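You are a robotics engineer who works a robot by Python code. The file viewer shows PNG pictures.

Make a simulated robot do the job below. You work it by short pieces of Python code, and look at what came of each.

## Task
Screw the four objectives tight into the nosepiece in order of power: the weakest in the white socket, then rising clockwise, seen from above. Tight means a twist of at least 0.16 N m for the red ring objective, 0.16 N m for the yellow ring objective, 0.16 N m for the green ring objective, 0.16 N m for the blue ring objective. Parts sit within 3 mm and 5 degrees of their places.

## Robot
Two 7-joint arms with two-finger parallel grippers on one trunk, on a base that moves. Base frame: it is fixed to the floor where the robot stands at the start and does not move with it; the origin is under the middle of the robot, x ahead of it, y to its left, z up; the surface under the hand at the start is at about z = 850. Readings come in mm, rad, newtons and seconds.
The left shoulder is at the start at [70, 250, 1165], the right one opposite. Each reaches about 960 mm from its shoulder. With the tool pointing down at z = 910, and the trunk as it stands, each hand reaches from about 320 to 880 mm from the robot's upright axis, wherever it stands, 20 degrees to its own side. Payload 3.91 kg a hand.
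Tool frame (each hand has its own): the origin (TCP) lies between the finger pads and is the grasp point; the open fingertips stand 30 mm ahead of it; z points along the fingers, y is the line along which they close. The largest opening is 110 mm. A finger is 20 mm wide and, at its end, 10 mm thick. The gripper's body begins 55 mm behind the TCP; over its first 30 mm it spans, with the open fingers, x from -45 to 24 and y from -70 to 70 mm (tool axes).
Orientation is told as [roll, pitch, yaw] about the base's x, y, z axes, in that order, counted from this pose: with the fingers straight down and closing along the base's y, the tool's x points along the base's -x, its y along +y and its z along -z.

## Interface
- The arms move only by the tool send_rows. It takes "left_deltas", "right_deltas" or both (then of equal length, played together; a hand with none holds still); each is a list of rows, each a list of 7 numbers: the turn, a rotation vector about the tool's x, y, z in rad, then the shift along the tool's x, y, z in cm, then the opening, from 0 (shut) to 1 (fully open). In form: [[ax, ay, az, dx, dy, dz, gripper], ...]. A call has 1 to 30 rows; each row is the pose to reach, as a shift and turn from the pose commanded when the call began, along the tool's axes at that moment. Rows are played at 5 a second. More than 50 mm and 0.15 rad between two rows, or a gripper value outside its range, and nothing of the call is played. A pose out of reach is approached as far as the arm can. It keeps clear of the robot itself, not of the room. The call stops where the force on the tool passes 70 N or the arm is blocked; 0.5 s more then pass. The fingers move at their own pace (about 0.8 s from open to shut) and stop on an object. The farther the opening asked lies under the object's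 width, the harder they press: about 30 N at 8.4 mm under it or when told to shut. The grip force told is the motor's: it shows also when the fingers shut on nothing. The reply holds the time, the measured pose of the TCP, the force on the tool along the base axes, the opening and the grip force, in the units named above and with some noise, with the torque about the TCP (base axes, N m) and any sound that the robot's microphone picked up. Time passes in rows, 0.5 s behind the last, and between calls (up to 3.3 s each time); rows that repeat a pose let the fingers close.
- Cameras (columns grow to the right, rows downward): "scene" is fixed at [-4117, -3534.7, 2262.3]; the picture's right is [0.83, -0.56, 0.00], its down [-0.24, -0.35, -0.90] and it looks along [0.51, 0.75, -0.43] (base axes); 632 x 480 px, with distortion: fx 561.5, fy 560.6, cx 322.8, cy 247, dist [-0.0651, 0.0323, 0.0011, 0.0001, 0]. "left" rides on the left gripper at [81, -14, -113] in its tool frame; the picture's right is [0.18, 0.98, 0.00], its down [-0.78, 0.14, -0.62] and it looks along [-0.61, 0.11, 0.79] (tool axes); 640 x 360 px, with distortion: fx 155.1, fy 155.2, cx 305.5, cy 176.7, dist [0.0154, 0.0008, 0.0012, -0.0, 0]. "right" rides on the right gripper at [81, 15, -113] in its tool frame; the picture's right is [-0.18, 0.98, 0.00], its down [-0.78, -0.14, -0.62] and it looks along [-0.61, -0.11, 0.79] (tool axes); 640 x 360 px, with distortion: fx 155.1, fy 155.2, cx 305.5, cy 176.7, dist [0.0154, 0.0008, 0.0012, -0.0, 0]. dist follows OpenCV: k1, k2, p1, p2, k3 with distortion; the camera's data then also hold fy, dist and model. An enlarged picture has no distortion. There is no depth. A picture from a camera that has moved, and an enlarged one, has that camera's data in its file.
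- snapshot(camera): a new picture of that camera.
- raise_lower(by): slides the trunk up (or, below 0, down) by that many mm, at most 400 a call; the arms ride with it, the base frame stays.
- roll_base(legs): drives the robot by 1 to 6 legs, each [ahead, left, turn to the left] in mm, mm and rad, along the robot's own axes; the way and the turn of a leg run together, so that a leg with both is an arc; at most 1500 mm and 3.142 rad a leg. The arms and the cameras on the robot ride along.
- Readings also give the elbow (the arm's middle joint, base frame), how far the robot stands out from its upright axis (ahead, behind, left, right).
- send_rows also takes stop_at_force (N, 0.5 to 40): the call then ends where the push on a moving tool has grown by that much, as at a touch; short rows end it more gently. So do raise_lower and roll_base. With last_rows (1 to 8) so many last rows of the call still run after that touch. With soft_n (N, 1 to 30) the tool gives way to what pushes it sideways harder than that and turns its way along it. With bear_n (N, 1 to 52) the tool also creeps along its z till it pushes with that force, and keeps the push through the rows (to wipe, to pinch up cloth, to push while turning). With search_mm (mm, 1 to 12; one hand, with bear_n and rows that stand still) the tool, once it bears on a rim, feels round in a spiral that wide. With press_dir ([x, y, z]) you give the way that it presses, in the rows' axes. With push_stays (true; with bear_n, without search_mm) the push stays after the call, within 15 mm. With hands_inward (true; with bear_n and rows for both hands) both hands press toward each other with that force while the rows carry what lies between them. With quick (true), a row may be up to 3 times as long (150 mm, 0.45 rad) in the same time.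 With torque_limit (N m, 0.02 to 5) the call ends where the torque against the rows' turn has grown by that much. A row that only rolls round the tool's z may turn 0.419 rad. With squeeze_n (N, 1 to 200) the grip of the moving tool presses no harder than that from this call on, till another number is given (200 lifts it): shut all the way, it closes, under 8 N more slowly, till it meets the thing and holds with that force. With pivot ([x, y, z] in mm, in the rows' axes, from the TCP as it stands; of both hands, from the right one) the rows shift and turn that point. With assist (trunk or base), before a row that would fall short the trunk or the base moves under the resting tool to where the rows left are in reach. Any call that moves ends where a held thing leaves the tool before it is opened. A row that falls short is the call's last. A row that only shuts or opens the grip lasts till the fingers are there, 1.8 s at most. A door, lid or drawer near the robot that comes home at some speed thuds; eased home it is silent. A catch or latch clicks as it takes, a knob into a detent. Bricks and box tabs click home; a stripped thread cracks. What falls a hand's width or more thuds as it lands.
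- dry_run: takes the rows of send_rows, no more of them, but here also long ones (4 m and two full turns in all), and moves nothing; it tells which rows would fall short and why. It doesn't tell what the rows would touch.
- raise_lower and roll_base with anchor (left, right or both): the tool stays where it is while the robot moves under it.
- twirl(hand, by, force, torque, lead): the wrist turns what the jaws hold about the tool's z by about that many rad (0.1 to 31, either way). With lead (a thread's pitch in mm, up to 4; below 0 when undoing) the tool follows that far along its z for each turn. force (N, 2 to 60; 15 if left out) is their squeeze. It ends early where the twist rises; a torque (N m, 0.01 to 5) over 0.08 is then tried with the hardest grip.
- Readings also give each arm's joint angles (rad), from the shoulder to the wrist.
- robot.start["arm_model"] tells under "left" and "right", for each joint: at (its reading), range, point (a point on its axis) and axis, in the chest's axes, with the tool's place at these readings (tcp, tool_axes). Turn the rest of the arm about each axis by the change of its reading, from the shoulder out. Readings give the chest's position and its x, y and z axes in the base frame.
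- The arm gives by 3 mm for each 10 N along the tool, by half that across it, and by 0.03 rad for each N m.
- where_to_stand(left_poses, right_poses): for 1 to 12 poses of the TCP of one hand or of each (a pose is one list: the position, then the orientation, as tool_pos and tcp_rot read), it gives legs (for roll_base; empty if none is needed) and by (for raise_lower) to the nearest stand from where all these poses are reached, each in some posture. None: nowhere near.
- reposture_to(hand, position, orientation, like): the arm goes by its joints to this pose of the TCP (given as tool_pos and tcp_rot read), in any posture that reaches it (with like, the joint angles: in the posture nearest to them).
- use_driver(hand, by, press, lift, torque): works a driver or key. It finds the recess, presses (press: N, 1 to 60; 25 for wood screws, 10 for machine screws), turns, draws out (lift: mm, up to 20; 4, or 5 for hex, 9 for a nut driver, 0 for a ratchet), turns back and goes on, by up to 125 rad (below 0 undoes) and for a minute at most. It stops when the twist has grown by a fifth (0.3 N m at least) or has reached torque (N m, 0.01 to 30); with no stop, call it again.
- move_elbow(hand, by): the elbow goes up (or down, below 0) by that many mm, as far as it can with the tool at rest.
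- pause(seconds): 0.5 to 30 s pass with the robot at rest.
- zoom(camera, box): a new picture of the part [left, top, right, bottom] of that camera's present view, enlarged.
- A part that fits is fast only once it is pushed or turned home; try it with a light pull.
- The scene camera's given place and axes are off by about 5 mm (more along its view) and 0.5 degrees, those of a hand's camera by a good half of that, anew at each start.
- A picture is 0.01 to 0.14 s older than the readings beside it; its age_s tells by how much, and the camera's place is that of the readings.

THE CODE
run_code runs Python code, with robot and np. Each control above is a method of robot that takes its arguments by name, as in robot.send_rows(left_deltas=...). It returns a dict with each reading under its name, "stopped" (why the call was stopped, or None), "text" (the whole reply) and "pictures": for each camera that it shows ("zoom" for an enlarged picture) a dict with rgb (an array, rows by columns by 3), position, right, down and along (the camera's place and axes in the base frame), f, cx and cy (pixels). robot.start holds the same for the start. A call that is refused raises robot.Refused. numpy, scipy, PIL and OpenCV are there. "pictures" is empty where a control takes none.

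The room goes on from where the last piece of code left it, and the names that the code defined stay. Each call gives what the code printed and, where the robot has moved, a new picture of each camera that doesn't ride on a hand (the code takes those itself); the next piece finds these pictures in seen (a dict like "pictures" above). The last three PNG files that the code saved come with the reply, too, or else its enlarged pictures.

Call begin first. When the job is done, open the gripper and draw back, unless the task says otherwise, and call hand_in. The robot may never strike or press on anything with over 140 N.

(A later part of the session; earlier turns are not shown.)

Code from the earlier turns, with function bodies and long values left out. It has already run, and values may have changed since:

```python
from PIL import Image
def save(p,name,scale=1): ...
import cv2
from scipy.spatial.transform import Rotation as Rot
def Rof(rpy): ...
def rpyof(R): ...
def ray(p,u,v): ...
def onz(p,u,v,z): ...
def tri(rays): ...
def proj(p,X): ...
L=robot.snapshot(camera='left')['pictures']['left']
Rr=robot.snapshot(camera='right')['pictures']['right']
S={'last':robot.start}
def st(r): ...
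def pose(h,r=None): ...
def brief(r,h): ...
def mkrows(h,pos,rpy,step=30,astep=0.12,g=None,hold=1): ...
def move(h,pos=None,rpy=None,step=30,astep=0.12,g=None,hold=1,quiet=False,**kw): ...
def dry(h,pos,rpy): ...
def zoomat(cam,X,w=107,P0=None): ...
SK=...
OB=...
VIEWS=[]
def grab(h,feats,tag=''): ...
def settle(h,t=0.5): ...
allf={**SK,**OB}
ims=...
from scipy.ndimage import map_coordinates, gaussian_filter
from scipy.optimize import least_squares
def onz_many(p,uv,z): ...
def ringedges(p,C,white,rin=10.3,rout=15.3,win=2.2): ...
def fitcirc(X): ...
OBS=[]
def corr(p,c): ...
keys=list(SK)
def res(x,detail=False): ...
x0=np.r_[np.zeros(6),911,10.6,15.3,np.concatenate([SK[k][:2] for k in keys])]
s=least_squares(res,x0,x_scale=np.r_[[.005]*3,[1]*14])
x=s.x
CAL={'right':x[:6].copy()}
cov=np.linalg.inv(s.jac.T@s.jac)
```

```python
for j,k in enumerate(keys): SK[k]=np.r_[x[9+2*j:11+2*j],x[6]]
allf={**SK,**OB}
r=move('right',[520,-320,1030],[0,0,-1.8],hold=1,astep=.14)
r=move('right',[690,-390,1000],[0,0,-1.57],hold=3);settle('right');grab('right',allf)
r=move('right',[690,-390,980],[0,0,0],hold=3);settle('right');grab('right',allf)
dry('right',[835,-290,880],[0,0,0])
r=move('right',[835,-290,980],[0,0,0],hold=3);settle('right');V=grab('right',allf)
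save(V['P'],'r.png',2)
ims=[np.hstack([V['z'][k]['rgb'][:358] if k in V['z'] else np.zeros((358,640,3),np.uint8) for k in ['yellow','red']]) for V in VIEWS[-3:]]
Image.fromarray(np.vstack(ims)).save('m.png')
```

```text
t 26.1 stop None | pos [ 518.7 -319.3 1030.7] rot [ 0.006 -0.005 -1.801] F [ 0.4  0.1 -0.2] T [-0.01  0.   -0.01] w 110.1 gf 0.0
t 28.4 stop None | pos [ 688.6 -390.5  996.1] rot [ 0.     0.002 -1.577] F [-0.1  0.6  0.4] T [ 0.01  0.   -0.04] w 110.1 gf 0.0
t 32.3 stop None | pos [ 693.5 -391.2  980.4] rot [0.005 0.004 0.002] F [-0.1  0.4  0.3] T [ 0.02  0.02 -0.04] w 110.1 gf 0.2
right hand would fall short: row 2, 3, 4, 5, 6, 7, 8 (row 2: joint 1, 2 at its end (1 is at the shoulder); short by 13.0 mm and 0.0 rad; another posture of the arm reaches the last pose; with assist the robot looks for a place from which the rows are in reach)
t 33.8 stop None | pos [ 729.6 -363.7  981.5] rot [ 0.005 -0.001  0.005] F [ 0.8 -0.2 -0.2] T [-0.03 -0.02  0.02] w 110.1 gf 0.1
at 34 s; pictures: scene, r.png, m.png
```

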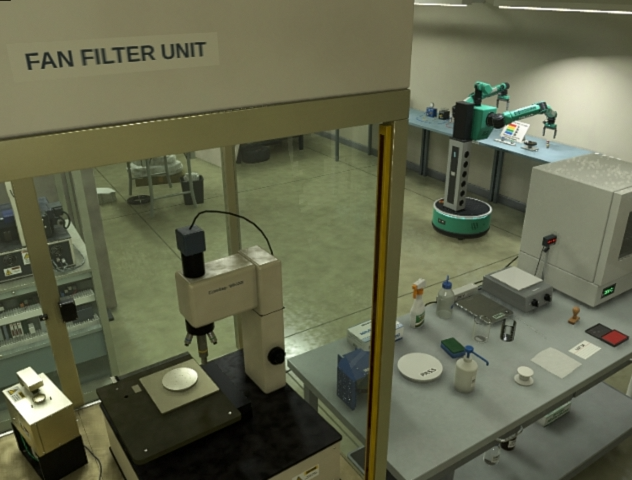

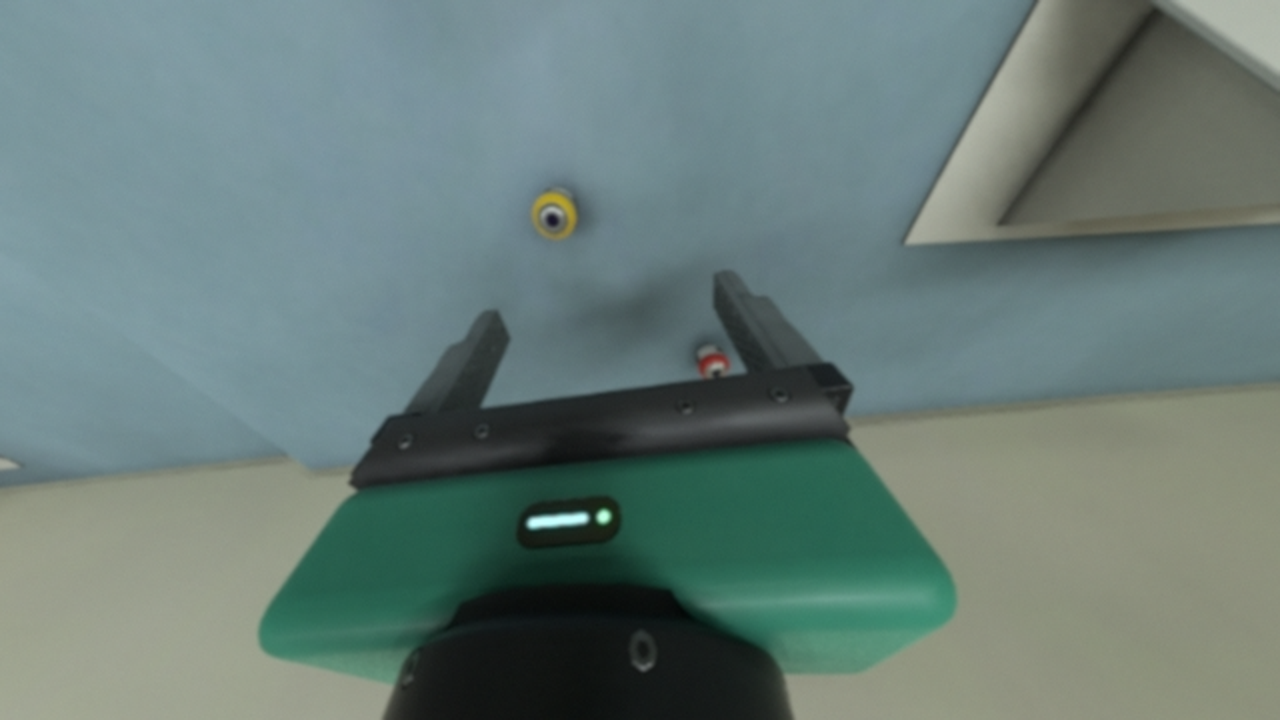

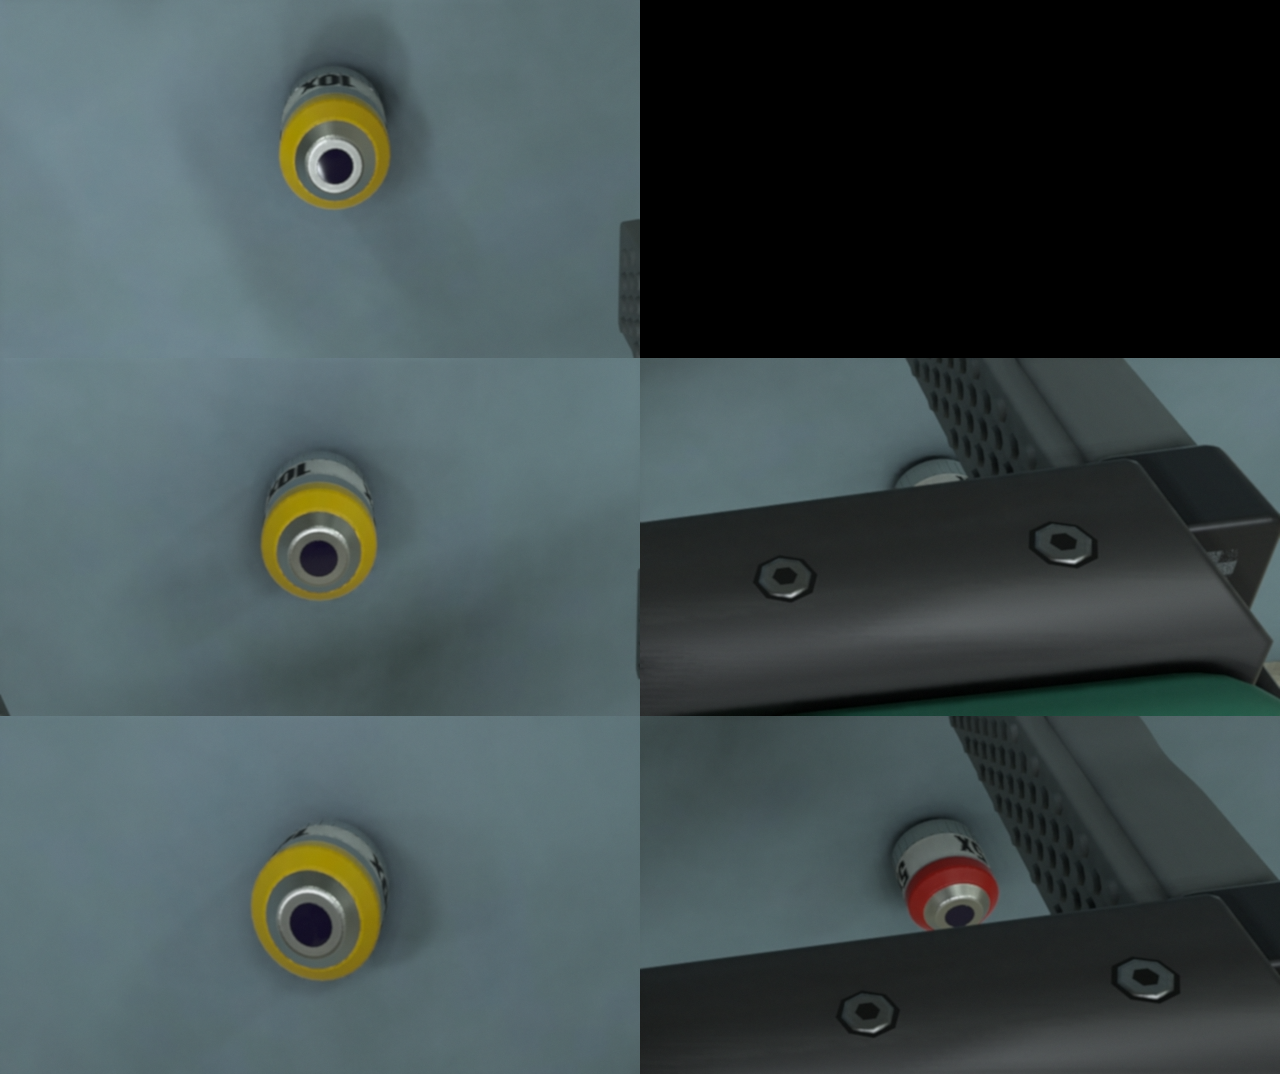

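```python
print(S['last']['text'])
AM=robot.start['arm_model']
def fk(h,q,r=None,allp=False):
    r=r or S['last'];m=AM[h]
    Rm=np.eye(3);t=np.zeros(3);pts=[]
    for i in range(7):
        a=np.array(m['axis'][i]);a=a/np.linalg.norm(a);p=np.array(m['point'][i])
        pts.append(Rm@p+t)
        Ri=Rot.from_rotvec(a*(q[i]-m['at'][i])).as_matrix()
        t=Rm@(p-Ri@p)+t;Rm=Rm@Ri
    C=np.array(r['chest axes']).T;cp=np.array(r['chest position'])
    pos=C@(Rm@np.array(m['tcp'])+t)+cp;R=C@Rm@np.array(m['tool_axes']).T
    if allp: return pos,R,[C@p+cp for p in pts]
    return pos,R
q=S['last']['right_joint angles'];print(fk('right',q))
def iks(h,pos,rpy,n=60,seed=0):
    rng=np.random.default_rng(seed);rg=np.array(AM[h]['range']);Rt=Rof(rpy);out=[]
    mid=rg.mean(1);half=(rg[:,1]-rg[:,0])/2
    for _ in range(n):
        q0=rng.uniform(rg[:,0],rg[:,1])
        def f(q):
            p,R=fk(h,q);U,_,Vt=np.linalg.svd(R)
            return np.r_[(p-pos),Rot.from_matrix(Rt.T@U@Vt).as_rotvec()*300,((q-mid)/half)[:6]**3*1.0]
        s=least_squares(f,q0,bounds=(rg[:,0],rg[:,1]),max_nfev=60)
        if np.abs(s.fun[:6]).max()<1 and not any(np.abs(s.x-o).max()<.15 for o in out): out.append(s.x)
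    return out
for T in ([835,-290,900],[520,-320,960],[500,7,900]):
    print(T)
    for q in iks('right',np.array(T),[0,0,0],25): print(q,'elbow',fk('right',q,allp=True)[2][3].round())
```

```text
clock: 34.3
left_tool_pos: [497.7, 54.2, 1209.4]
left_tcp_rot: [0.0, 0.001, 0.0]
left_wrist_force: [0.7, 0.7, -0.3]
left_mean force: [0.28, -0.38, 0.13]
left_ft_torque: [0.0, 0.0, -0.02]
left_grip_width: 109.8
left_gripper_force: 0.1
left_joint angles: [1.745, 0.387, -1.147, 1.763, -1.297, 2.011, -1.67]
left_elbow: [441.6, 385.4, 1240.4]
right_tool_pos: [729.2, -363.5, 981.1]
right_tcp_rot: [0.005, -0.001, 0.005]
right_wrist_force: [0.4, -0.3, 0.9]
right_mean force: [-0.27, 0.02, -0.32]
right_ft_torque: [-0.02, -0.03, -0.01]
right_grip_width: 110.1
right_gripper_force: 0.2
right_joint angles: [-1.154, 2.548, 0.759, 1.173, -1.004, 1.22, -2.812]
right_elbow: [384.6, -459.3, 1287.3]
trunk travel left (down, up): [-600.0, 340.0]
robot x, y, heading: [0.2, -1.8, 0.005]
stands out: [780.0, 290.0, 459.0, 548.0]
chest position: [5.1, -1.0, 1165.1]
chest axes: [[1.0, 0.0001, -0.0044], [-0.0001, 1.0, 0.0009], [0.0044, -0.0009, 1.0]]
(array([ 726.258, -362.092,  983.862]), array([[-1.   , -0.006,  0.005],
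       [-0.006,  1.   ,  0.001],
       [-0.005,  0.001, -1.   ]]))
[835, -290, 900]
[ 1.465  0.182 -1.504  0.27   1.497 -1.482  0.088] elbow [ 466. -303. 1124.]
[ 1.439 -0.072  1.298  0.27  -1.282 -1.512 -0.188] elbow [ 469. -240. 1117.]
[ 1.436  0.177 -1.28   0.27   1.279 -1.512  0.082] elbow [ 466. -301. 1117.]
[ 1.484 -0.076  1.649  0.268  1.513  1.464  2.949] elbow [ 470. -239. 1128.]
[ 1.526 -0.065  1.99   0.268  1.173  1.418  2.96 ] elbow [ 471. -242. 1139.]
[520, -320, 960]
[-0.849  2.292  0.574  1.987 -1.273  1.039 -2.319] elbow [ 287. -543. 1333.]
[ 1.429  1.09  -1.437  1.987 -1.628  1.603 -2.25 ] elbow [ 272. -595. 1139.]
[ 1.535  1.094 -1.568  1.987  1.544 -1.55   0.894] elbow [ 273. -596. 1158.]
[-0.864  2.277  0.599  1.987  1.854 -1.057  0.829] elbow [ 286. -547. 1327.]
[ 1.187  1.057 -1.137  1.987  1.438 -1.731  0.879] elbow [ 272. -589. 1093.]
[ 1.639  1.091 -1.695  1.987 -1.568  1.499 -2.247] elbow [ 273. -595. 1176.]
[500, 7, 900]
[ 1.56   0.316 -1.755  1.818  1.513 -1.392  1.509] elbow [ 458. -355. 1157.]
[ 1.604  0.306 -1.805  1.818 -1.596  1.345 -1.63 ] elbow [ 459. -352. 1173.]
[ 1.363  0.329 -1.531  1.818  1.372 -1.591  1.484] elbow [ 448. -360. 1086.]
[ 2.036  0.077 -2.313  1.818  1.974 -0.835  1.403] elbow [ 435. -266. 1332.]
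[ 1.783  0.246 -2.012  1.818  1.688 -1.149  1.502] elbow [ 457. -329. 1239.]
at 34 s; pictures: none, as the robot has not moved
```

```python
r=move('right',[700,-380,1060],[0,0,0],hold=0)
r=move('right',[520,-420,1150],[0,0,0],hold=1)
sol=iks('right',np.array([520,-420,1150]),[0,0,0],25)
for q in sol: print(q,'elbow',fk('right',q,allp=True)[2][3].round())
```

```text
t 35.5 stop None | pos [ 698.9 -381.4 1060.1] rot [-0.003  0.    -0.003] F [-0.7  0.3  0.4] T [ 0.    0.01 -0.01] w 110.1 gf 0.1
t 37.5 stop None | pos [ 519.2 -417.5 1149.4] rot [-0.003  0.    -0.003] F [0.1 0.6 0.2] T [-0.02 -0.01  0.03] w 110.1 gf 0.0
[ 2.397 -0.389  2.152  1.799 -2.29  -1.277 -1.068] elbow [ 334. -113. 1434.]
[-0.417  2.185  0.491  1.798 -1.029  1.446 -2.672] elbow [ 184. -571. 1376.]
[ 2.125  1.185 -1.799  1.798 -1.304  1.802 -2.521] elbow [ 217. -613. 1250.]
[ 2.094  1.188 -1.76   1.799  1.829 -1.815  0.624] elbow [ 218. -613. 1246.]
[-0.382  2.227  0.421  1.798  2.153 -1.403  0.442] elbow [ 181. -562. 1391.]
[ 2.501 -0.314  2.296  1.798  0.722  1.184  2.173] elbow [ 312. -140. 1466.]
at 37 s; pictures: scene
```

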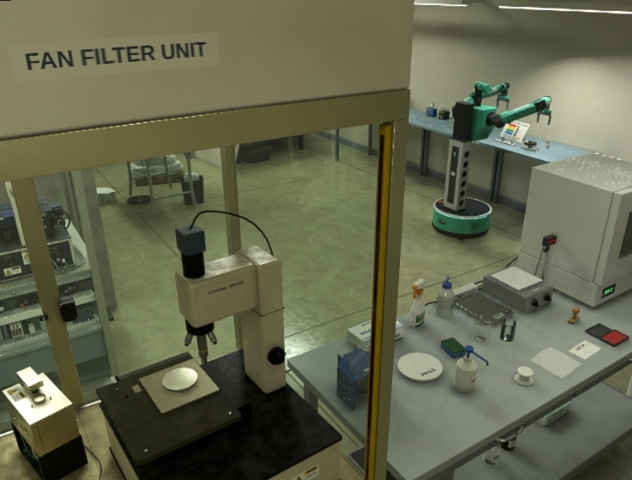

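```python
q0=np.array(S['last']['right_joint angles']);q1=np.array([2.125,1.185,-1.799,1.798,-1.304,1.802,-2.521])
for t in np.linspace(0,1,7):
    p,R,pts=fk('right',q0+(q1-q0)*t,allp=True);print(p.round(),pts[3].round(),R[:,2])
try:
    r=st(robot.reposture_to(hand='right',position=[520,-420,1150],orientation=[0,0,0],like=list(map(float,q1))));print(r['text'])
except robot.Refused as e: print(e)
```

```text
[ 517. -417. 1152.] [ 187. -585. 1350.] [ 0.003 -0.004 -1.   ]
[ 466. -517. 1161.] [  98. -618. 1321.] [ 0.052  0.038 -0.998]
[ 432. -560. 1129.] [  56. -640. 1256.] [ 0.074  0.157 -0.985]
[ 437. -547. 1090.] [  67. -649. 1192.] [ 0.064  0.274 -0.96 ]
[ 469. -500. 1077.] [ 119. -647. 1161.] [ 0.02   0.311 -0.95 ]
[ 503. -448. 1099.] [ 180. -635. 1182.] [-0.015  0.218 -0.976]
[ 520. -420. 1150.] [ 217. -613. 1250.] [ 0.001  0.001 -1.   ]
clock: 44.2
left_tool_pos: [497.2, 54.4, 1209.2]
left_tcp_rot: [0.0, 0.001, 0.0]
left_wrist_force: [0.0, 0.0, -0.7]
left_ft_torque: [-0.01, 0.03, -0.06]
left_grip_width: 109.8
left_gripper_force: 0.1
left_joint angles: [1.744, 0.387, -1.147, 1.759, -1.299, 2.011, -1.674]
left_elbow: [441.2, 382.3, 1238.1]
right_tool_pos: [519.2, -420.2, 1150.0]
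right_tcp_rot: [0.002, 0.002, -0.002]
right_wrist_force: [-0.2, -0.3, 0.5]
right_ft_torque: [-0.01, 0.0, 0.0]
right_grip_width: 110.1
right_gripper_force: 0.1
right_joint angles: [2.231, 1.178, -1.923, 1.808, -1.269, 1.766, -2.524]
right_elbow: [207.5, -613.3, 1263.8]
trunk travel left (down, up): [-600.0, 340.0]
robot x, y, heading: [0.2, -1.8, 0.005]
stands out: [574.0, 290.0, 459.0, 692.0]
chest position: [4.5, -0.1, 1165.5]
chest axes: [[1.0, 0.0, -0.0036], [0.0, 1.0, 0.0012], [0.0036, -0.0012, 1.0]]
at 44 s; pictures: scene
```

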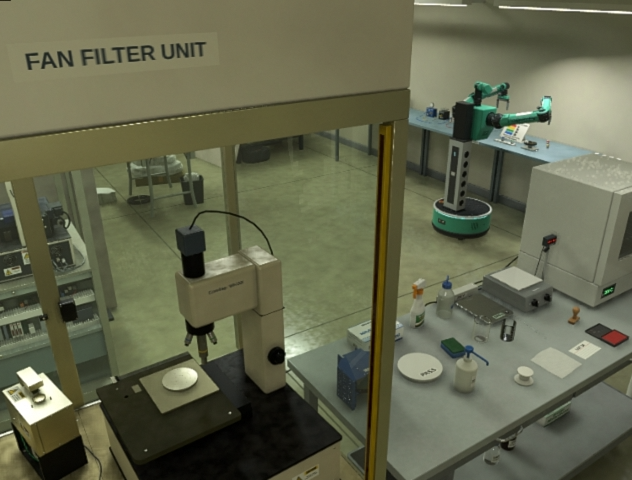

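```python
print(onz(Rr,250,44,850),onz(Rr,440,1,850),onz(L,465,44,850))
r=robot.zoom(camera='scene',box=[400,90,600,250]); save(r['pictures']['zoom'],'z1.png',1.5)
print(robot.where_to_stand(right_poses=[[835,-290,880,0,0,-0.8],[505,7,890,0,0,0],[490,-343,950,0,0,0]])['text'])
```

```text
[ 313.317 -488.145  850.   ] [322.9   -70.952 850.   ] [337.931 393.252 850.   ]
legs: [[150.0, 0.0, 0.0]]
by: 0.0
at 44 s; pictures: scene, z1.png
```

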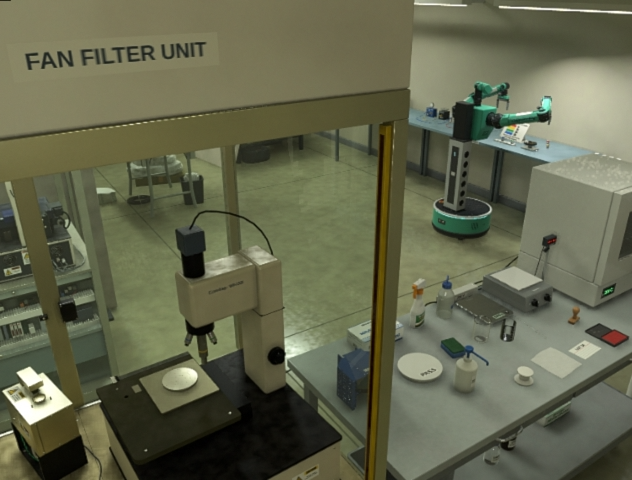

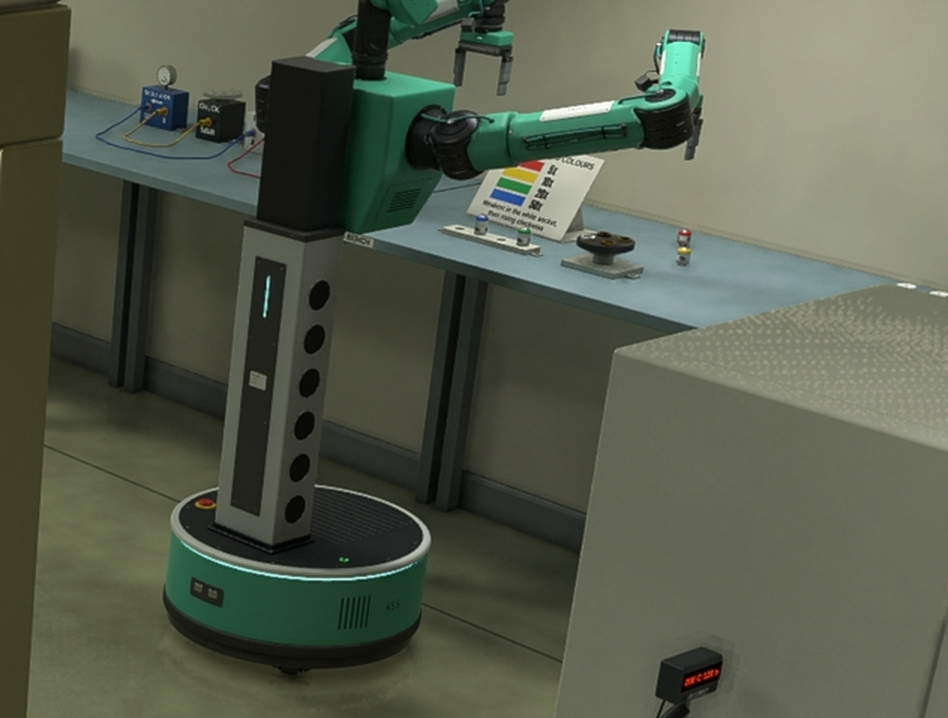

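```python
r=st(robot.roll_base(legs=[[90,0,0]]));print(r['text'])
dry('right',[835,-290,980],[0,0,-0.6])
```

```text
clock: 45.5
left_tool_pos: [581.3, 55.6, 1210.9]
left_tcp_rot: [0.002, -0.001, 0.0]
left_wrist_force: [-0.3, 0.0, 0.6]
left_ft_torque: [-0.01, -0.03, 0.02]
left_grip_width: 109.8
left_gripper_force: 0.1
left_joint angles: [1.745, 0.389, -1.145, 1.765, -1.297, 2.012, -1.67]
left_elbow: [528.4, 387.2, 1239.2]
right_tool_pos: [605.8, -419.0, 1151.8]
right_tcp_rot: [0.005, -0.001, 0.0]
right_wrist_force: [-0.7, 0.5, -0.3]
right_ft_torque: [0.0, 0.0, -0.02]
right_grip_width: 110.1
right_gripper_force: 0.1
right_joint angles: [2.232, 1.182, -1.922, 1.81, -1.269, 1.768, -2.524]
right_elbow: [295.5, -611.5, 1263.1]
trunk travel left (down, up): [-600.0, 340.0]
robot x, y, heading: [90.7, -2.4, 0.007]
stands out: [570.0, 290.0, 459.0, 692.0]
chest position: [89.5, -1.4, 1165.7]
chest axes: [[1.0, 0.0021, -0.0013], [-0.0021, 1.0, 0.0013], [0.0013, -0.0013, 1.0]]
every row is in reach
at 45 s; pictures: scene
```

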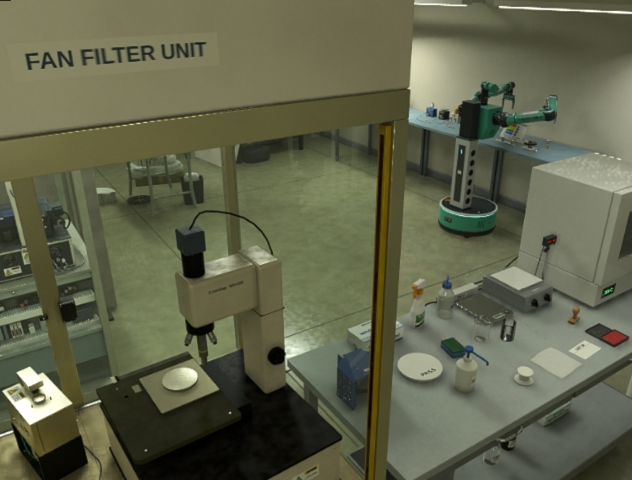

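```python
print('wall',onz(VIEWS[-1]['P'],500,202,850))
N1=len(VIEWS)
move('right',[800,-330,1040],[0,0,-0.4],hold=1)
for pos,yaw in [([835,-290,980],-0.4),([835,-290,960],-1.4),([850,-310,960],-2.4),([690,-391,960],-2.4),([690,-391,960],-1.2),([690,-391,960],0)]:
    r=move('right',pos,[0,0,yaw],hold=3)
    if r['stopped']: break
    settle('right'); V=grab('right',allf); print(V['z'].keys(),S['last']['right_joint angles'])
ims=[np.hstack([cv2.resize(V['z'][k]['rgb'],(480,270)) if k in V['z'] else np.zeros((270,480,3),np.uint8) for k in ['yellow','red']]) for V in VIEWS[N1:]]
Image.fromarray(np.vstack(ims)).save('m.png')
```

```text
wall [983.102  33.608 850.   ]
t 47.9 stop None | pos [ 804.3 -330.2 1036.4] rot [-0.004  0.005 -0.397] F [ 0.6  0.5 -0.2] T [-0.02 -0.01  0.04] w 110.1 gf 0.1
t 49.1 stop None | pos [ 838.6 -291.5  981.9] rot [-0.002 -0.002 -0.405] F [-0.2 -0.1  0.3] T [-0.02 -0.03 -0.01] w 110.1 gf 0.1
dict_keys(['yellow', 'red']) [1.782, 0.564, -1.96, 1.117, -1.293, 1.403, -2.239]
t 52.1 stop None | pos [ 830.  -289.6  960.4] rot [-0.002  0.003 -1.395] F [-0.3 -0.4  0.3] T [ 0.02  0.01 -0.04] w 110.1 gf 0.0
dict_keys(['FL', 'FR', 'NR', 'yellow', 'red']) [1.791, 0.564, -2.046, 1.155, -1.248, 1.326, -1.237]
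t 55.1 stop None | pos [ 850.5 -309.6  960.6] rot [ 0.003  0.005 -2.403] F [0.1 1.4 0.1] T [ 0.03 -0.04  0.02] w 110.1 gf 0.0
dict_keys(['W', 'FL', 'FR', 'NR', 'green', 'blue', 'yellow', 'red']) [1.799, 0.531, -2.108, 1.047, -1.185, 1.309, -0.323]
t 57.7 stop None | pos [ 689.  -390.   960.7] rot [ 0.    -0.002 -2.401] F [-1.  -0.2 -0.6] T [-0.04  0.    0.01] w 110.1 gf 0.0
dict_keys(['W', 'FL', 'FR', 'NR', 'green', 'yellow']) [1.967, 0.993, -2.162, 1.682, -1.384, 1.299, -0.134]
t 61.1 stop None | pos [ 688.5 -392.3  958.1] rot [-0.001  0.005 -1.195] F [-0.5  0.  -0.5] T [0.03 0.03 0.  ] w 110.1 gf 0.2
dict_keys(['FR', 'NR', 'yellow', 'red']) [1.909, 1.012, -2.082, 1.677, -1.412, 1.333, -1.34]
t 64.3 stop None | pos [ 691.6 -391.5  960.6] rot [ 0.002 -0.005 -0.002] F [ 0.5  0.3 -0.5] T [-0.03  0.01 -0.04] w 110.1 gf 0.1
dict_keys(['yellow', 'red']) [1.861, 1.021, -2.018, 1.676, -1.442, 1.354, -2.529]
at 65 s; pictures: scene, m.png
```

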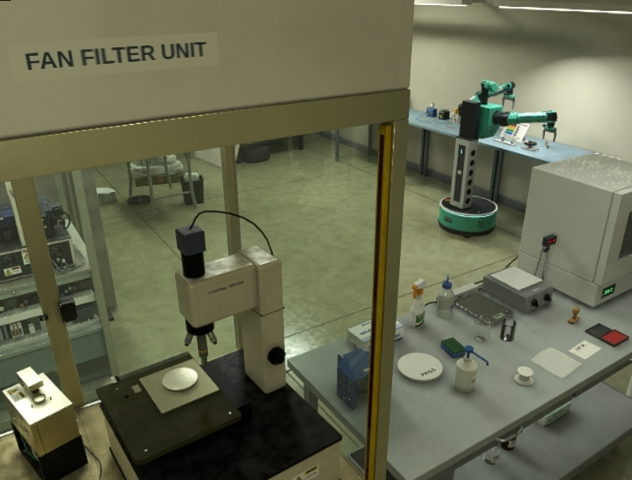

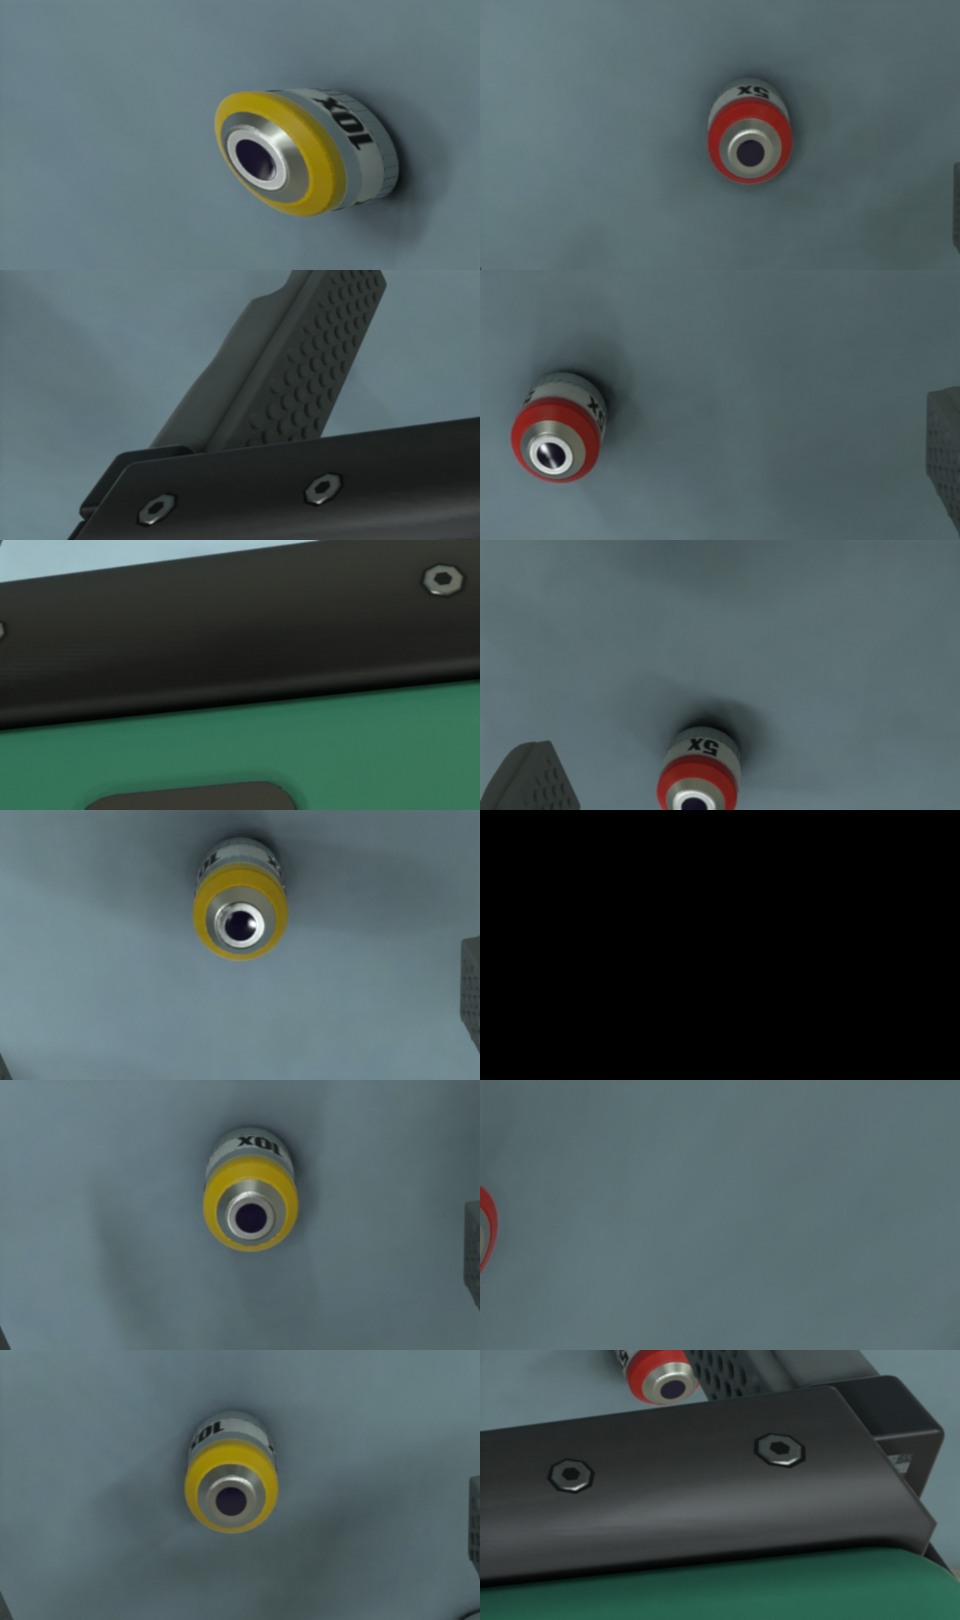

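```python
def lens(p):
    im=cv2.GaussianBlur(p['rgb'],(0,0),1.0).astype(int)
    m=((im[...,2]-im[...,1]>7)&(im[...,0]-im[...,1]>-3)&(im[...,0]<im[...,2])&(im.mean(2)<110)).astype(np.uint8)
    m=cv2.morphologyEx(m,cv2.MORPH_OPEN,np.ones((3,3),np.uint8))
    m=cv2.morphologyEx(m,cv2.MORPH_CLOSE,np.ones((11,11),np.uint8))
    n,lab,stt,cen=cv2.connectedComponentsWithStats(m)
    if n<2: return None
    i=1+np.argmax(stt[1:,4])
    if stt[i,4]<150: return None
    cs,_=cv2.findContours((lab==i).astype(np.uint8),cv2.RETR_EXTERNAL,cv2.CHAIN_APPROX_NONE)
    hull=cv2.convexHull(cs[0]);M=cv2.moments(hull)
    e=cv2.fitEllipse(hull)
    return np.array([M['m10']/M['m00'],M['m01']/M['m00']]),e,stt[i,4]/M['m00']
LO=[]
for k in ['yellow','red','green','blue']:
    for i,V in enumerate(VIEWS):
        if k in V['z']:
            l=lens(V['z'][k])
            if l is not None:
                X=onz(corr(V['z'][k],CAL['right']),*l[0],893)
                print(k,i,l[0],np.round(l[1][1],1),round(l[2],2),X); LO.append((k,i,l[0]))
```

```text
yellow 3 [337.153 175.141] [21.8 36.5] 1.04 [ 692.15  -385.264  893.   ]
yellow 4 [342.447 134.956] [42.3 77.2] 1.02 [ 693.187 -386.026  893.   ]
yellow 8 [336.079 165.471] [31.6 33.7] 1.03 [ 697.515 -386.903  893.   ]
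yellow 9 [318.24  199.417] [33.8 35. ] 1.04 [ 693.017 -388.412  893.   ]
yellow 10 [310.365 208.131] [39.4 44.3] 1.03 [ 694.181 -389.829  893.   ]
yellow 11 [339.093 209.9  ] [36.3 59.7] 1.01 [ 698.816 -386.077  893.   ]
yellow 14 [319.021 153.545] [36.8 38. ] 0.99 [ 699.32  -389.404  893.   ]
yellow 15 [334.376 182.727] [37.6 39.8] 1.03 [ 695.834 -386.895  893.   ]
yellow 16 [307.89  199.282] [34.8 37.1] 1.03 [ 691.746 -389.467  893.   ]
red 2 [342.585 169.092] [11.8 25.5] 1.08 [ 830.619 -280.965  893.   ]
red 3 [443.725 122.889] [31.3 86.4] 1.02 [ 829.858 -279.65   893.   ]
red 10 [319.098 199.856] [17.8 25. ] 1.07 [ 838.323 -287.165  893.   ]
red 11 [360.361 202.202] [31.6 32.1] 1.04 [ 844.313 -281.685  893.   ]
red 12 [ 95.169 245.671] [27.9 34.6] 0.85 [ 791.109 -302.18   893.   ]
red 13 [284.767 350.765] [25.5 32.5] 1.08 [ 797.072 -305.704  893.   ]
red 16 [256.653  51.986] [20.1 30.5] 1.06 [ 776.535 -309.885  893.   ]
green 0 [355.777 185.655] [31.7 57.4] 1.03 [ 501.474 -109.833  893.   ]
green 1 [360.849 184.686] [41.9 80.1] 0.98 [ 501.549 -110.575  893.   ]
green 4 [227.103 135.149] [43.4 87.7] 0.97 [ 497.948 -109.753  893.   ]
green 6 [269.142 187.379] [21.8 38.9] 1.05 [ 498.986 -106.705  893.   ]
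green 13 [272.301 212.352] [ 8.5 29.1] 1.04 [ 468.698 -106.51   893.   ]
green 14 [127.688 205.345] [20.9 67.9] 0.93 [ 486.903 -104.026  893.   ]
blue 0 [369.127 174.837] [29.8 78. ] 1.02 [504.634  18.636 893.   ]
blue 5 [272.305 194.439] [17.9 41.6] 1.03 [496.84   28.924 893.   ]
blue 6 [275.223 191.389] [19.7 44.6] 0.99 [499.588  25.43  893.   ]
at 65 s; pictures: none, as the robot has not moved
```

```python
def T(k,ids): return tri([ray(corr(VIEWS[i]['z'][k],CAL['right']),*uv) for kk,i,uv in LO if kk==k and i in ids])
print('red before',T('red',[2,3,10,11]));print('red after',T('red',[12,13,16]))
print('yellow old',T('yellow',[3,4,8,9,10]));print('yellow new',T('yellow',[11,14,15,16]))
print('green',T('green',[0,1,4,6]));print('blue',T('blue',[0,5,6]))
print(S['last']['text'])
r=robot.zoom(camera='scene',box=[505,120,565,165]); save(r['pictures']['zoom'],'z1.png',1.5)
save(VIEWS[11]['P'],'a.png',1.5);save(VIEWS[12]['P'],'b.png',1.5)
```

```text
red before (array([ 849.34 , -283.28 ,  880.477]), [0.93, 1.78, 0.95, 1.06])
red after (array([ 788.289, -307.428,  881.646]), [0.91, 0.98, 1.72])
yellow old (array([ 696.579, -390.   ,  885.785]), [0.56, 0.25, 0.67, 1.03, 1.58])
yellow new (array([ 696.264, -390.877,  885.18 ]), [0.8, 0.41, 0.58, 0.91])
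green (array([ 500.507, -114.261,  898.908]), [0.67, 0.86, 0.02, 1.12])
blue (array([502.483,   7.507, 903.839]), [2.19, 1.59, 0.61])
clock: 64.8
left_tool_pos: [584.8, 55.3, 1210.6]
left_tcp_rot: [0.001, 0.002, 0.003]
left_wrist_force: [-0.6, -0.1, 0.2]
left_mean force: [-0.16, 0.19, -0.33]
left_ft_torque: [0.01, 0.0, -0.02]
left_grip_width: 109.8
left_gripper_force: 0.0
left_joint angles: [1.735, 0.393, -1.152, 1.773, -1.306, 2.004, -1.67]
left_elbow: [529.9, 387.6, 1239.9]
right_tool_pos: [691.6, -391.5, 960.6]
right_tcp_rot: [0.002, -0.005, -0.004]
right_wrist_force: [-0.1, -0.6, 0.2]
right_mean force: [0.32, 0.02, 0.02]
right_ft_torque: [0.01, 0.0, -0.04]
right_grip_width: 110.1
right_gripper_force: 0.2
right_joint angles: [1.861, 1.021, -2.018, 1.676, -1.442, 1.354, -2.529]
right_elbow: [376.6, -579.0, 1228.9]
trunk travel left (down, up): [-605.0, 335.0]
robot x, y, heading: [91.0, -2.4, 0.007]
stands out: [656.0, 290.0, 461.0, 664.0]
chest position: [93.2, -0.7, 1172.1]
chest axes: [[1.0, 0.0022, -0.004], [-0.0022, 1.0, 0.0011], [0.004, -0.0011, 1.0]]
at 65 s; pictures: z1.png, a.png, b.png
```

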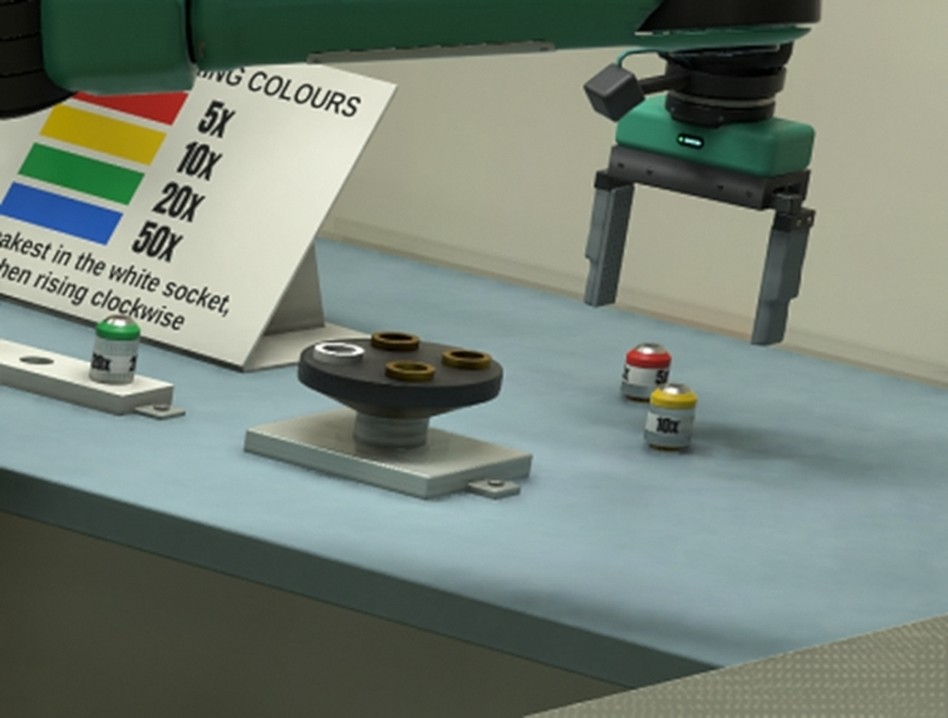

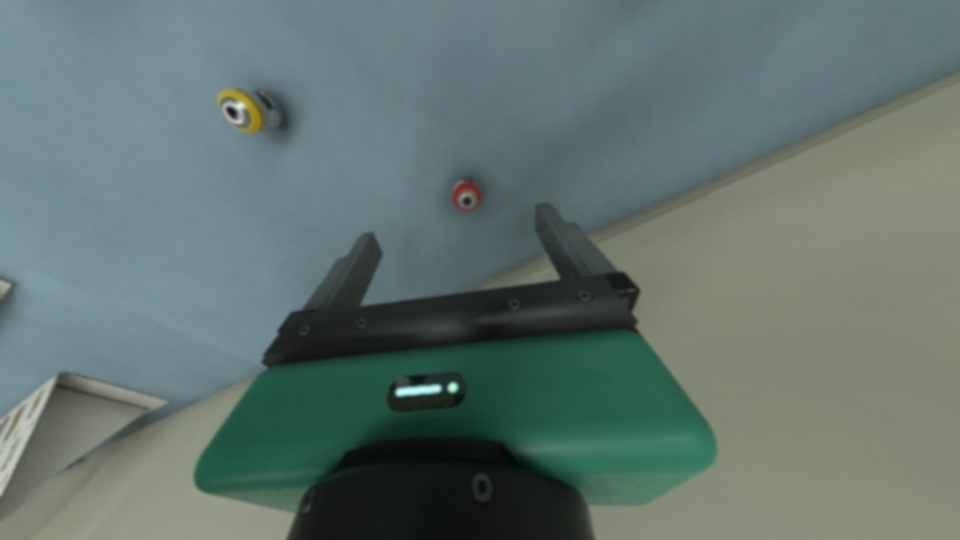

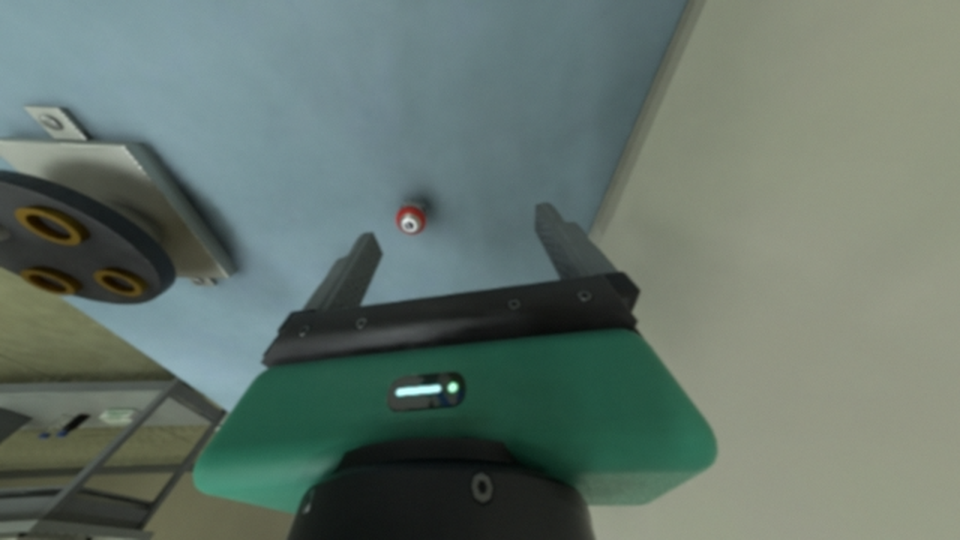

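```python
OB['red']=np.array([788.3,-307.4,881.5]);OB['yellow']=np.array([696.3,-390.8,885.3]);OB['green']=np.array([500.5,-114.3,899]);OB['blue']=np.array([502.5,7.5,904])
allf={**SK,**OB}
N2=len(VIEWS)
move('right',[600,-340,1000],[0,0,0],hold=0)
for pos,rpy in [([520,-320,965],[0,0,0]),([520,-320,965],[0,0,-1.57]),([520,-320,1080],[0,0,-1.57]),([520,-320,965],[0,0,-3.1]),([520,-320,965],[0,0,-4.6]),([520,-320,1000],[0,0,-3.1]),([600,-360,1000],[0,0,-1.57]),([460,-300,1000],[0,0,-1.57])]:
    r=move('right',pos,rpy,hold=3)
    if r['stopped']: break
    settle('right'); V=grab('right',allf); print(V['z'].keys())
```

```text
t 66.2 stop None | pos [ 599.6 -338.1  999.3] rot [-0.004  0.002 -0.002] F [ 0.1 -0.8  1.2] T [ 0.    0.   -0.01] w 110.1 gf 0.2
t 67.5 stop None | pos [ 516.6 -319.6  965.9] rot [-0.006  0.001  0.005] F [-0.2 -0.2 -0.1] T [ 0.03 -0.02  0.  ] w 110.1 gf 0.2
dict_keys(['W', 'FL', 'FR', 'NR', 'green', 'yellow', 'red'])
t 71.5 stop None | pos [ 523.4 -320.1  965.1] rot [-0.002  0.004 -1.577] F [ 0.  -0.2 -0.3] T [0.03 0.   0.02] w 110.1 gf 0.1
dict_keys(['W', 'FL', 'FR', 'NR', 'yellow', 'red'])
t 73.5 stop None | pos [ 519.  -320.7 1080.9] rot [ 0.007  0.003 -1.568] F [ 0.2  0.2 -0.1] T [ 0.03 -0.04  0.01] w 110.1 gf 0.1
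dict_keys(['W', 'FL', 'FR', 'NR', 'yellow', 'red'])
t 77.3 stop None | pos [ 521.6 -319.8  962.7] rot [-0.001 -0.006 -3.101] F [0.6 0.6 0. ] T [-0.01 -0.02 -0.01] w 110.1 gf 0.0
dict_keys(['W', 'FL', 'FR', 'NR', 'green', 'blue'])
t 81.1 stop None | pos [ 518.8 -319.8  966.1] rot [-0.001  0.001  1.69 ] F [-0.5 -0.3 -0.1] T [-0.01  0.03  0.01] w 110.1 gf 0.1
dict_keys(['W', 'FL', 'FR', 'NR', 'green', 'blue', 'yellow', 'red'])
t 84.9 stop None | pos [ 519.5 -320.8 1000.8] rot [ 0.     0.001 -3.102] F [ 0.8 -0.5  0. ] T [ 0.02  0.03 -0.03] w 110.1 gf 0.0
dict_keys(['W', 'FL', 'FR', 'NR', 'green', 'blue'])
t 88.7 stop None | pos [ 599.4 -360.1  999.6] rot [-0.004 -0.003 -1.574] F [0.3 0.  0.3] T [-0.01  0.01  0.  ] w 110.1 gf 0.0
dict_keys(['W', 'FL', 'FR', 'NR', 'yellow', 'red'])
t 91.1 stop None | pos [ 463.3 -300.7  999.6] rot [-0.001 -0.003 -1.568] F [ 0.5  0.6 -0.2] T [-0.01 -0.03 -0.03] w 110.1 gf 0.1
dict_keys(['W', 'FL', 'FR', 'NR', 'yellow', 'red'])
at 92 s; pictures: scene, 250_zoom.png, 251_zoom.png, 252_zoom.png
```

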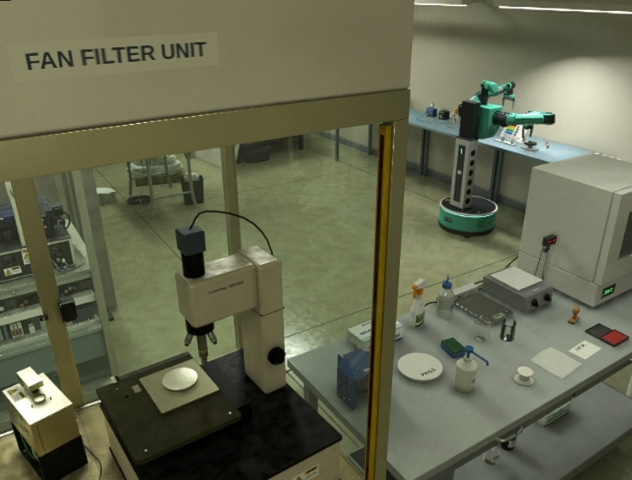

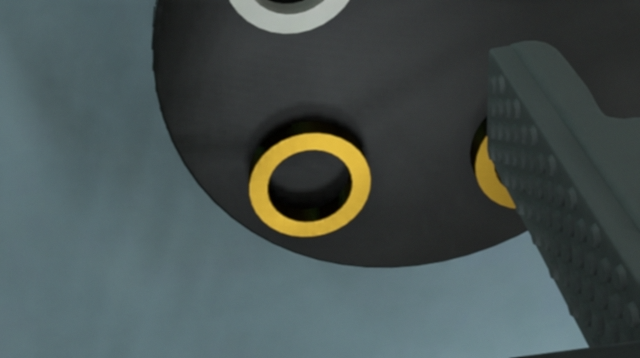

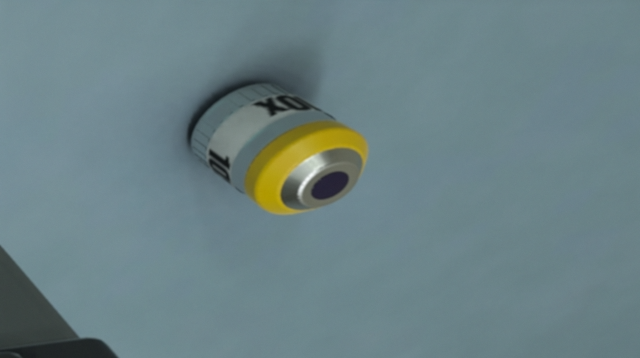

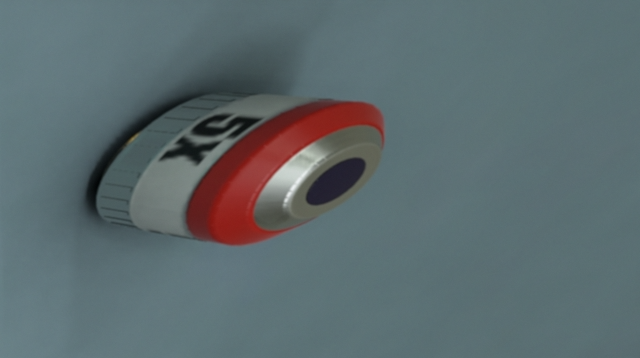

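```python
for i in range(N2,len(VIEWS)):
    V=VIEWS[i]
    for k in SK:
        if k not in V['z']: continue
        p=corr(V['z'][k],CAL['right']); e,c=ringedges(p,SK[k],k=='W',rin=10.26,rout=14.75)
        s=f'{i} {k:3}'
        for n in e:
            if e[n] is not None:
                q,sd=fitcirc(onz_many(p,e[n],SK[k][2])); s+=f'  {n} {q} sd {sd:.2f} n {len(e[n])}'
                if sd<.2 and len(e[n])>50: OBS.append((i,k,n,e[n]))
        print(s)
```

```text
17 W    in [ 490.997 -287.98    10.313] sd 0.03 n 72  out [ 491.016 -287.984   14.703] sd 0.03 n 72
17 FL   in [ 545.835 -289.031   10.313] sd 0.05 n 72  out [ 545.844 -289.038   14.857] sd 0.06 n 72
17 FR   in [ 544.993 -343.693   10.342] sd 0.04 n 72  out [ 545.016 -343.71    14.915] sd 0.07 n 72
17 NR   in [ 490.036 -342.406   10.36 ] sd 0.04 n 72  out [ 490.037 -342.374   14.738] sd 0.09 n 72
18 W    in [ 490.933 -287.583   10.334] sd 0.04 n 72  out [ 490.927 -287.622   14.764] sd 0.04 n 72
18 FL   in [ 545.32  -288.428   10.338] sd 0.06 n 72  out [ 545.281 -288.406   14.66 ] sd 0.22 n 72
18 FR   in [ 544.251 -343.058   10.238] sd 0.05 n 72  out [ 544.22  -343.103   14.857] sd 0.07 n 72
18 NR   in [ 489.601 -342.342   10.321] sd 0.06 n 72  out [ 489.686 -342.375   14.879] sd 0.08 n 72
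19 W    in [ 489.489 -289.951   10.231] sd 0.04 n 72  out [ 489.481 -289.994   14.699] sd 0.03 n 72
19 FL   in [ 543.602 -290.914   10.175] sd 0.04 n 72  out [ 543.617 -291.003   14.671] sd 0.04 n 72
19 FR   in [ 542.515 -345.232   10.103] sd 0.05 n 72  out [ 542.513 -345.298   14.834] sd 0.06 n 72
19 NR   in [ 488.269 -344.245   10.162] sd 0.05 n 72  out [ 488.362 -344.346   14.802] sd 0.10 n 72
20 W    in [ 489.765 -289.123   10.401] sd 0.04 n 72  out [ 489.716 -289.109   14.938] sd 0.07 n 72
20 FL   in [ 544.864 -290.512   10.344] sd 0.06 n 72  out [ 544.831 -290.464   14.798] sd 0.06 n 72
20 FR   in [ 543.911 -344.964   10.349] sd 0.09 n 72  out [ 543.813 -345.038   14.738] sd 0.04 n 72
20 NR   in [ 489.009 -343.9     10.361] sd 0.07 n 72  out [ 488.888 -343.913   14.858] sd 0.07 n 72
21 W    in [ 490.264 -286.742   10.425] sd 0.04 n 72  out [ 490.269 -286.717   14.954] sd 0.07 n 72
21 FL   in [ 545.25  -287.666   10.392] sd 0.06 n 72  out [ 545.234 -287.615   15.003] sd 0.07 n 72
21 FR   in [ 544.009 -342.961   10.423] sd 0.04 n 72  out [ 543.956 -342.93    14.8  ] sd 0.06 n 72
21 NR   in [ 489.339 -342.072   10.334] sd 0.05 n 72  out [ 489.271 -341.969   14.807] sd 0.05 n 72
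22 W    in [ 490.724 -288.183   10.303] sd 0.04 n 72  out [ 490.693 -288.187   14.822] sd 0.05 n 72
22 FL   in [ 545.361 -289.428   10.244] sd 0.05 n 72  out [ 545.33  -289.423   14.71 ] sd 0.05 n 72
22 FR   in [ 544.423 -343.591   10.31 ] sd 0.08 n 72  out [ 544.386 -343.676   14.653] sd 0.05 n 72
22 NR   in [ 489.979 -342.602   10.236] sd 0.05 n 72  out [ 489.899 -342.589   14.779] sd 0.06 n 72
23 W    in [ 489.311 -288.824   10.259] sd 0.03 n 72  out [ 489.297 -288.853   14.671] sd 0.07 n 72
23 FL   in [ 543.58  -289.955   10.193] sd 0.03 n 72  out [ 543.571 -289.968   14.632] sd 0.05 n 72
23 FR   in [ 542.223 -344.056   10.239] sd 0.08 n 72  out [ 542.121 -344.007   14.668] sd 0.09 n 72
23 NR   in [ 487.851 -343.034   10.263] sd 0.04 n 72  out [ 487.84  -343.038   14.744] sd 0.08 n 72
24 W    in [ 491.065 -288.726   10.324] sd 0.03 n 72  out [ 491.01  -288.674   14.774] sd 0.46 n 72
24 FL   in [ 545.335 -289.544   10.268] sd 0.04 n 72  out [ 545.343 -289.619   14.689] sd 0.05 n 72
24 FR   in [ 582.27  -327.852   51.207] sd 0.15 n 20  out [ 545.035 -344.227   15.295] sd 0.03 n 20
24 NR   in [ 490.056 -343.561   10.234] sd 0.04 n 72  out [ 490.036 -343.623   14.95 ] sd 0.08 n 72
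at 92 s; pictures: none, as the robot has not moved
```

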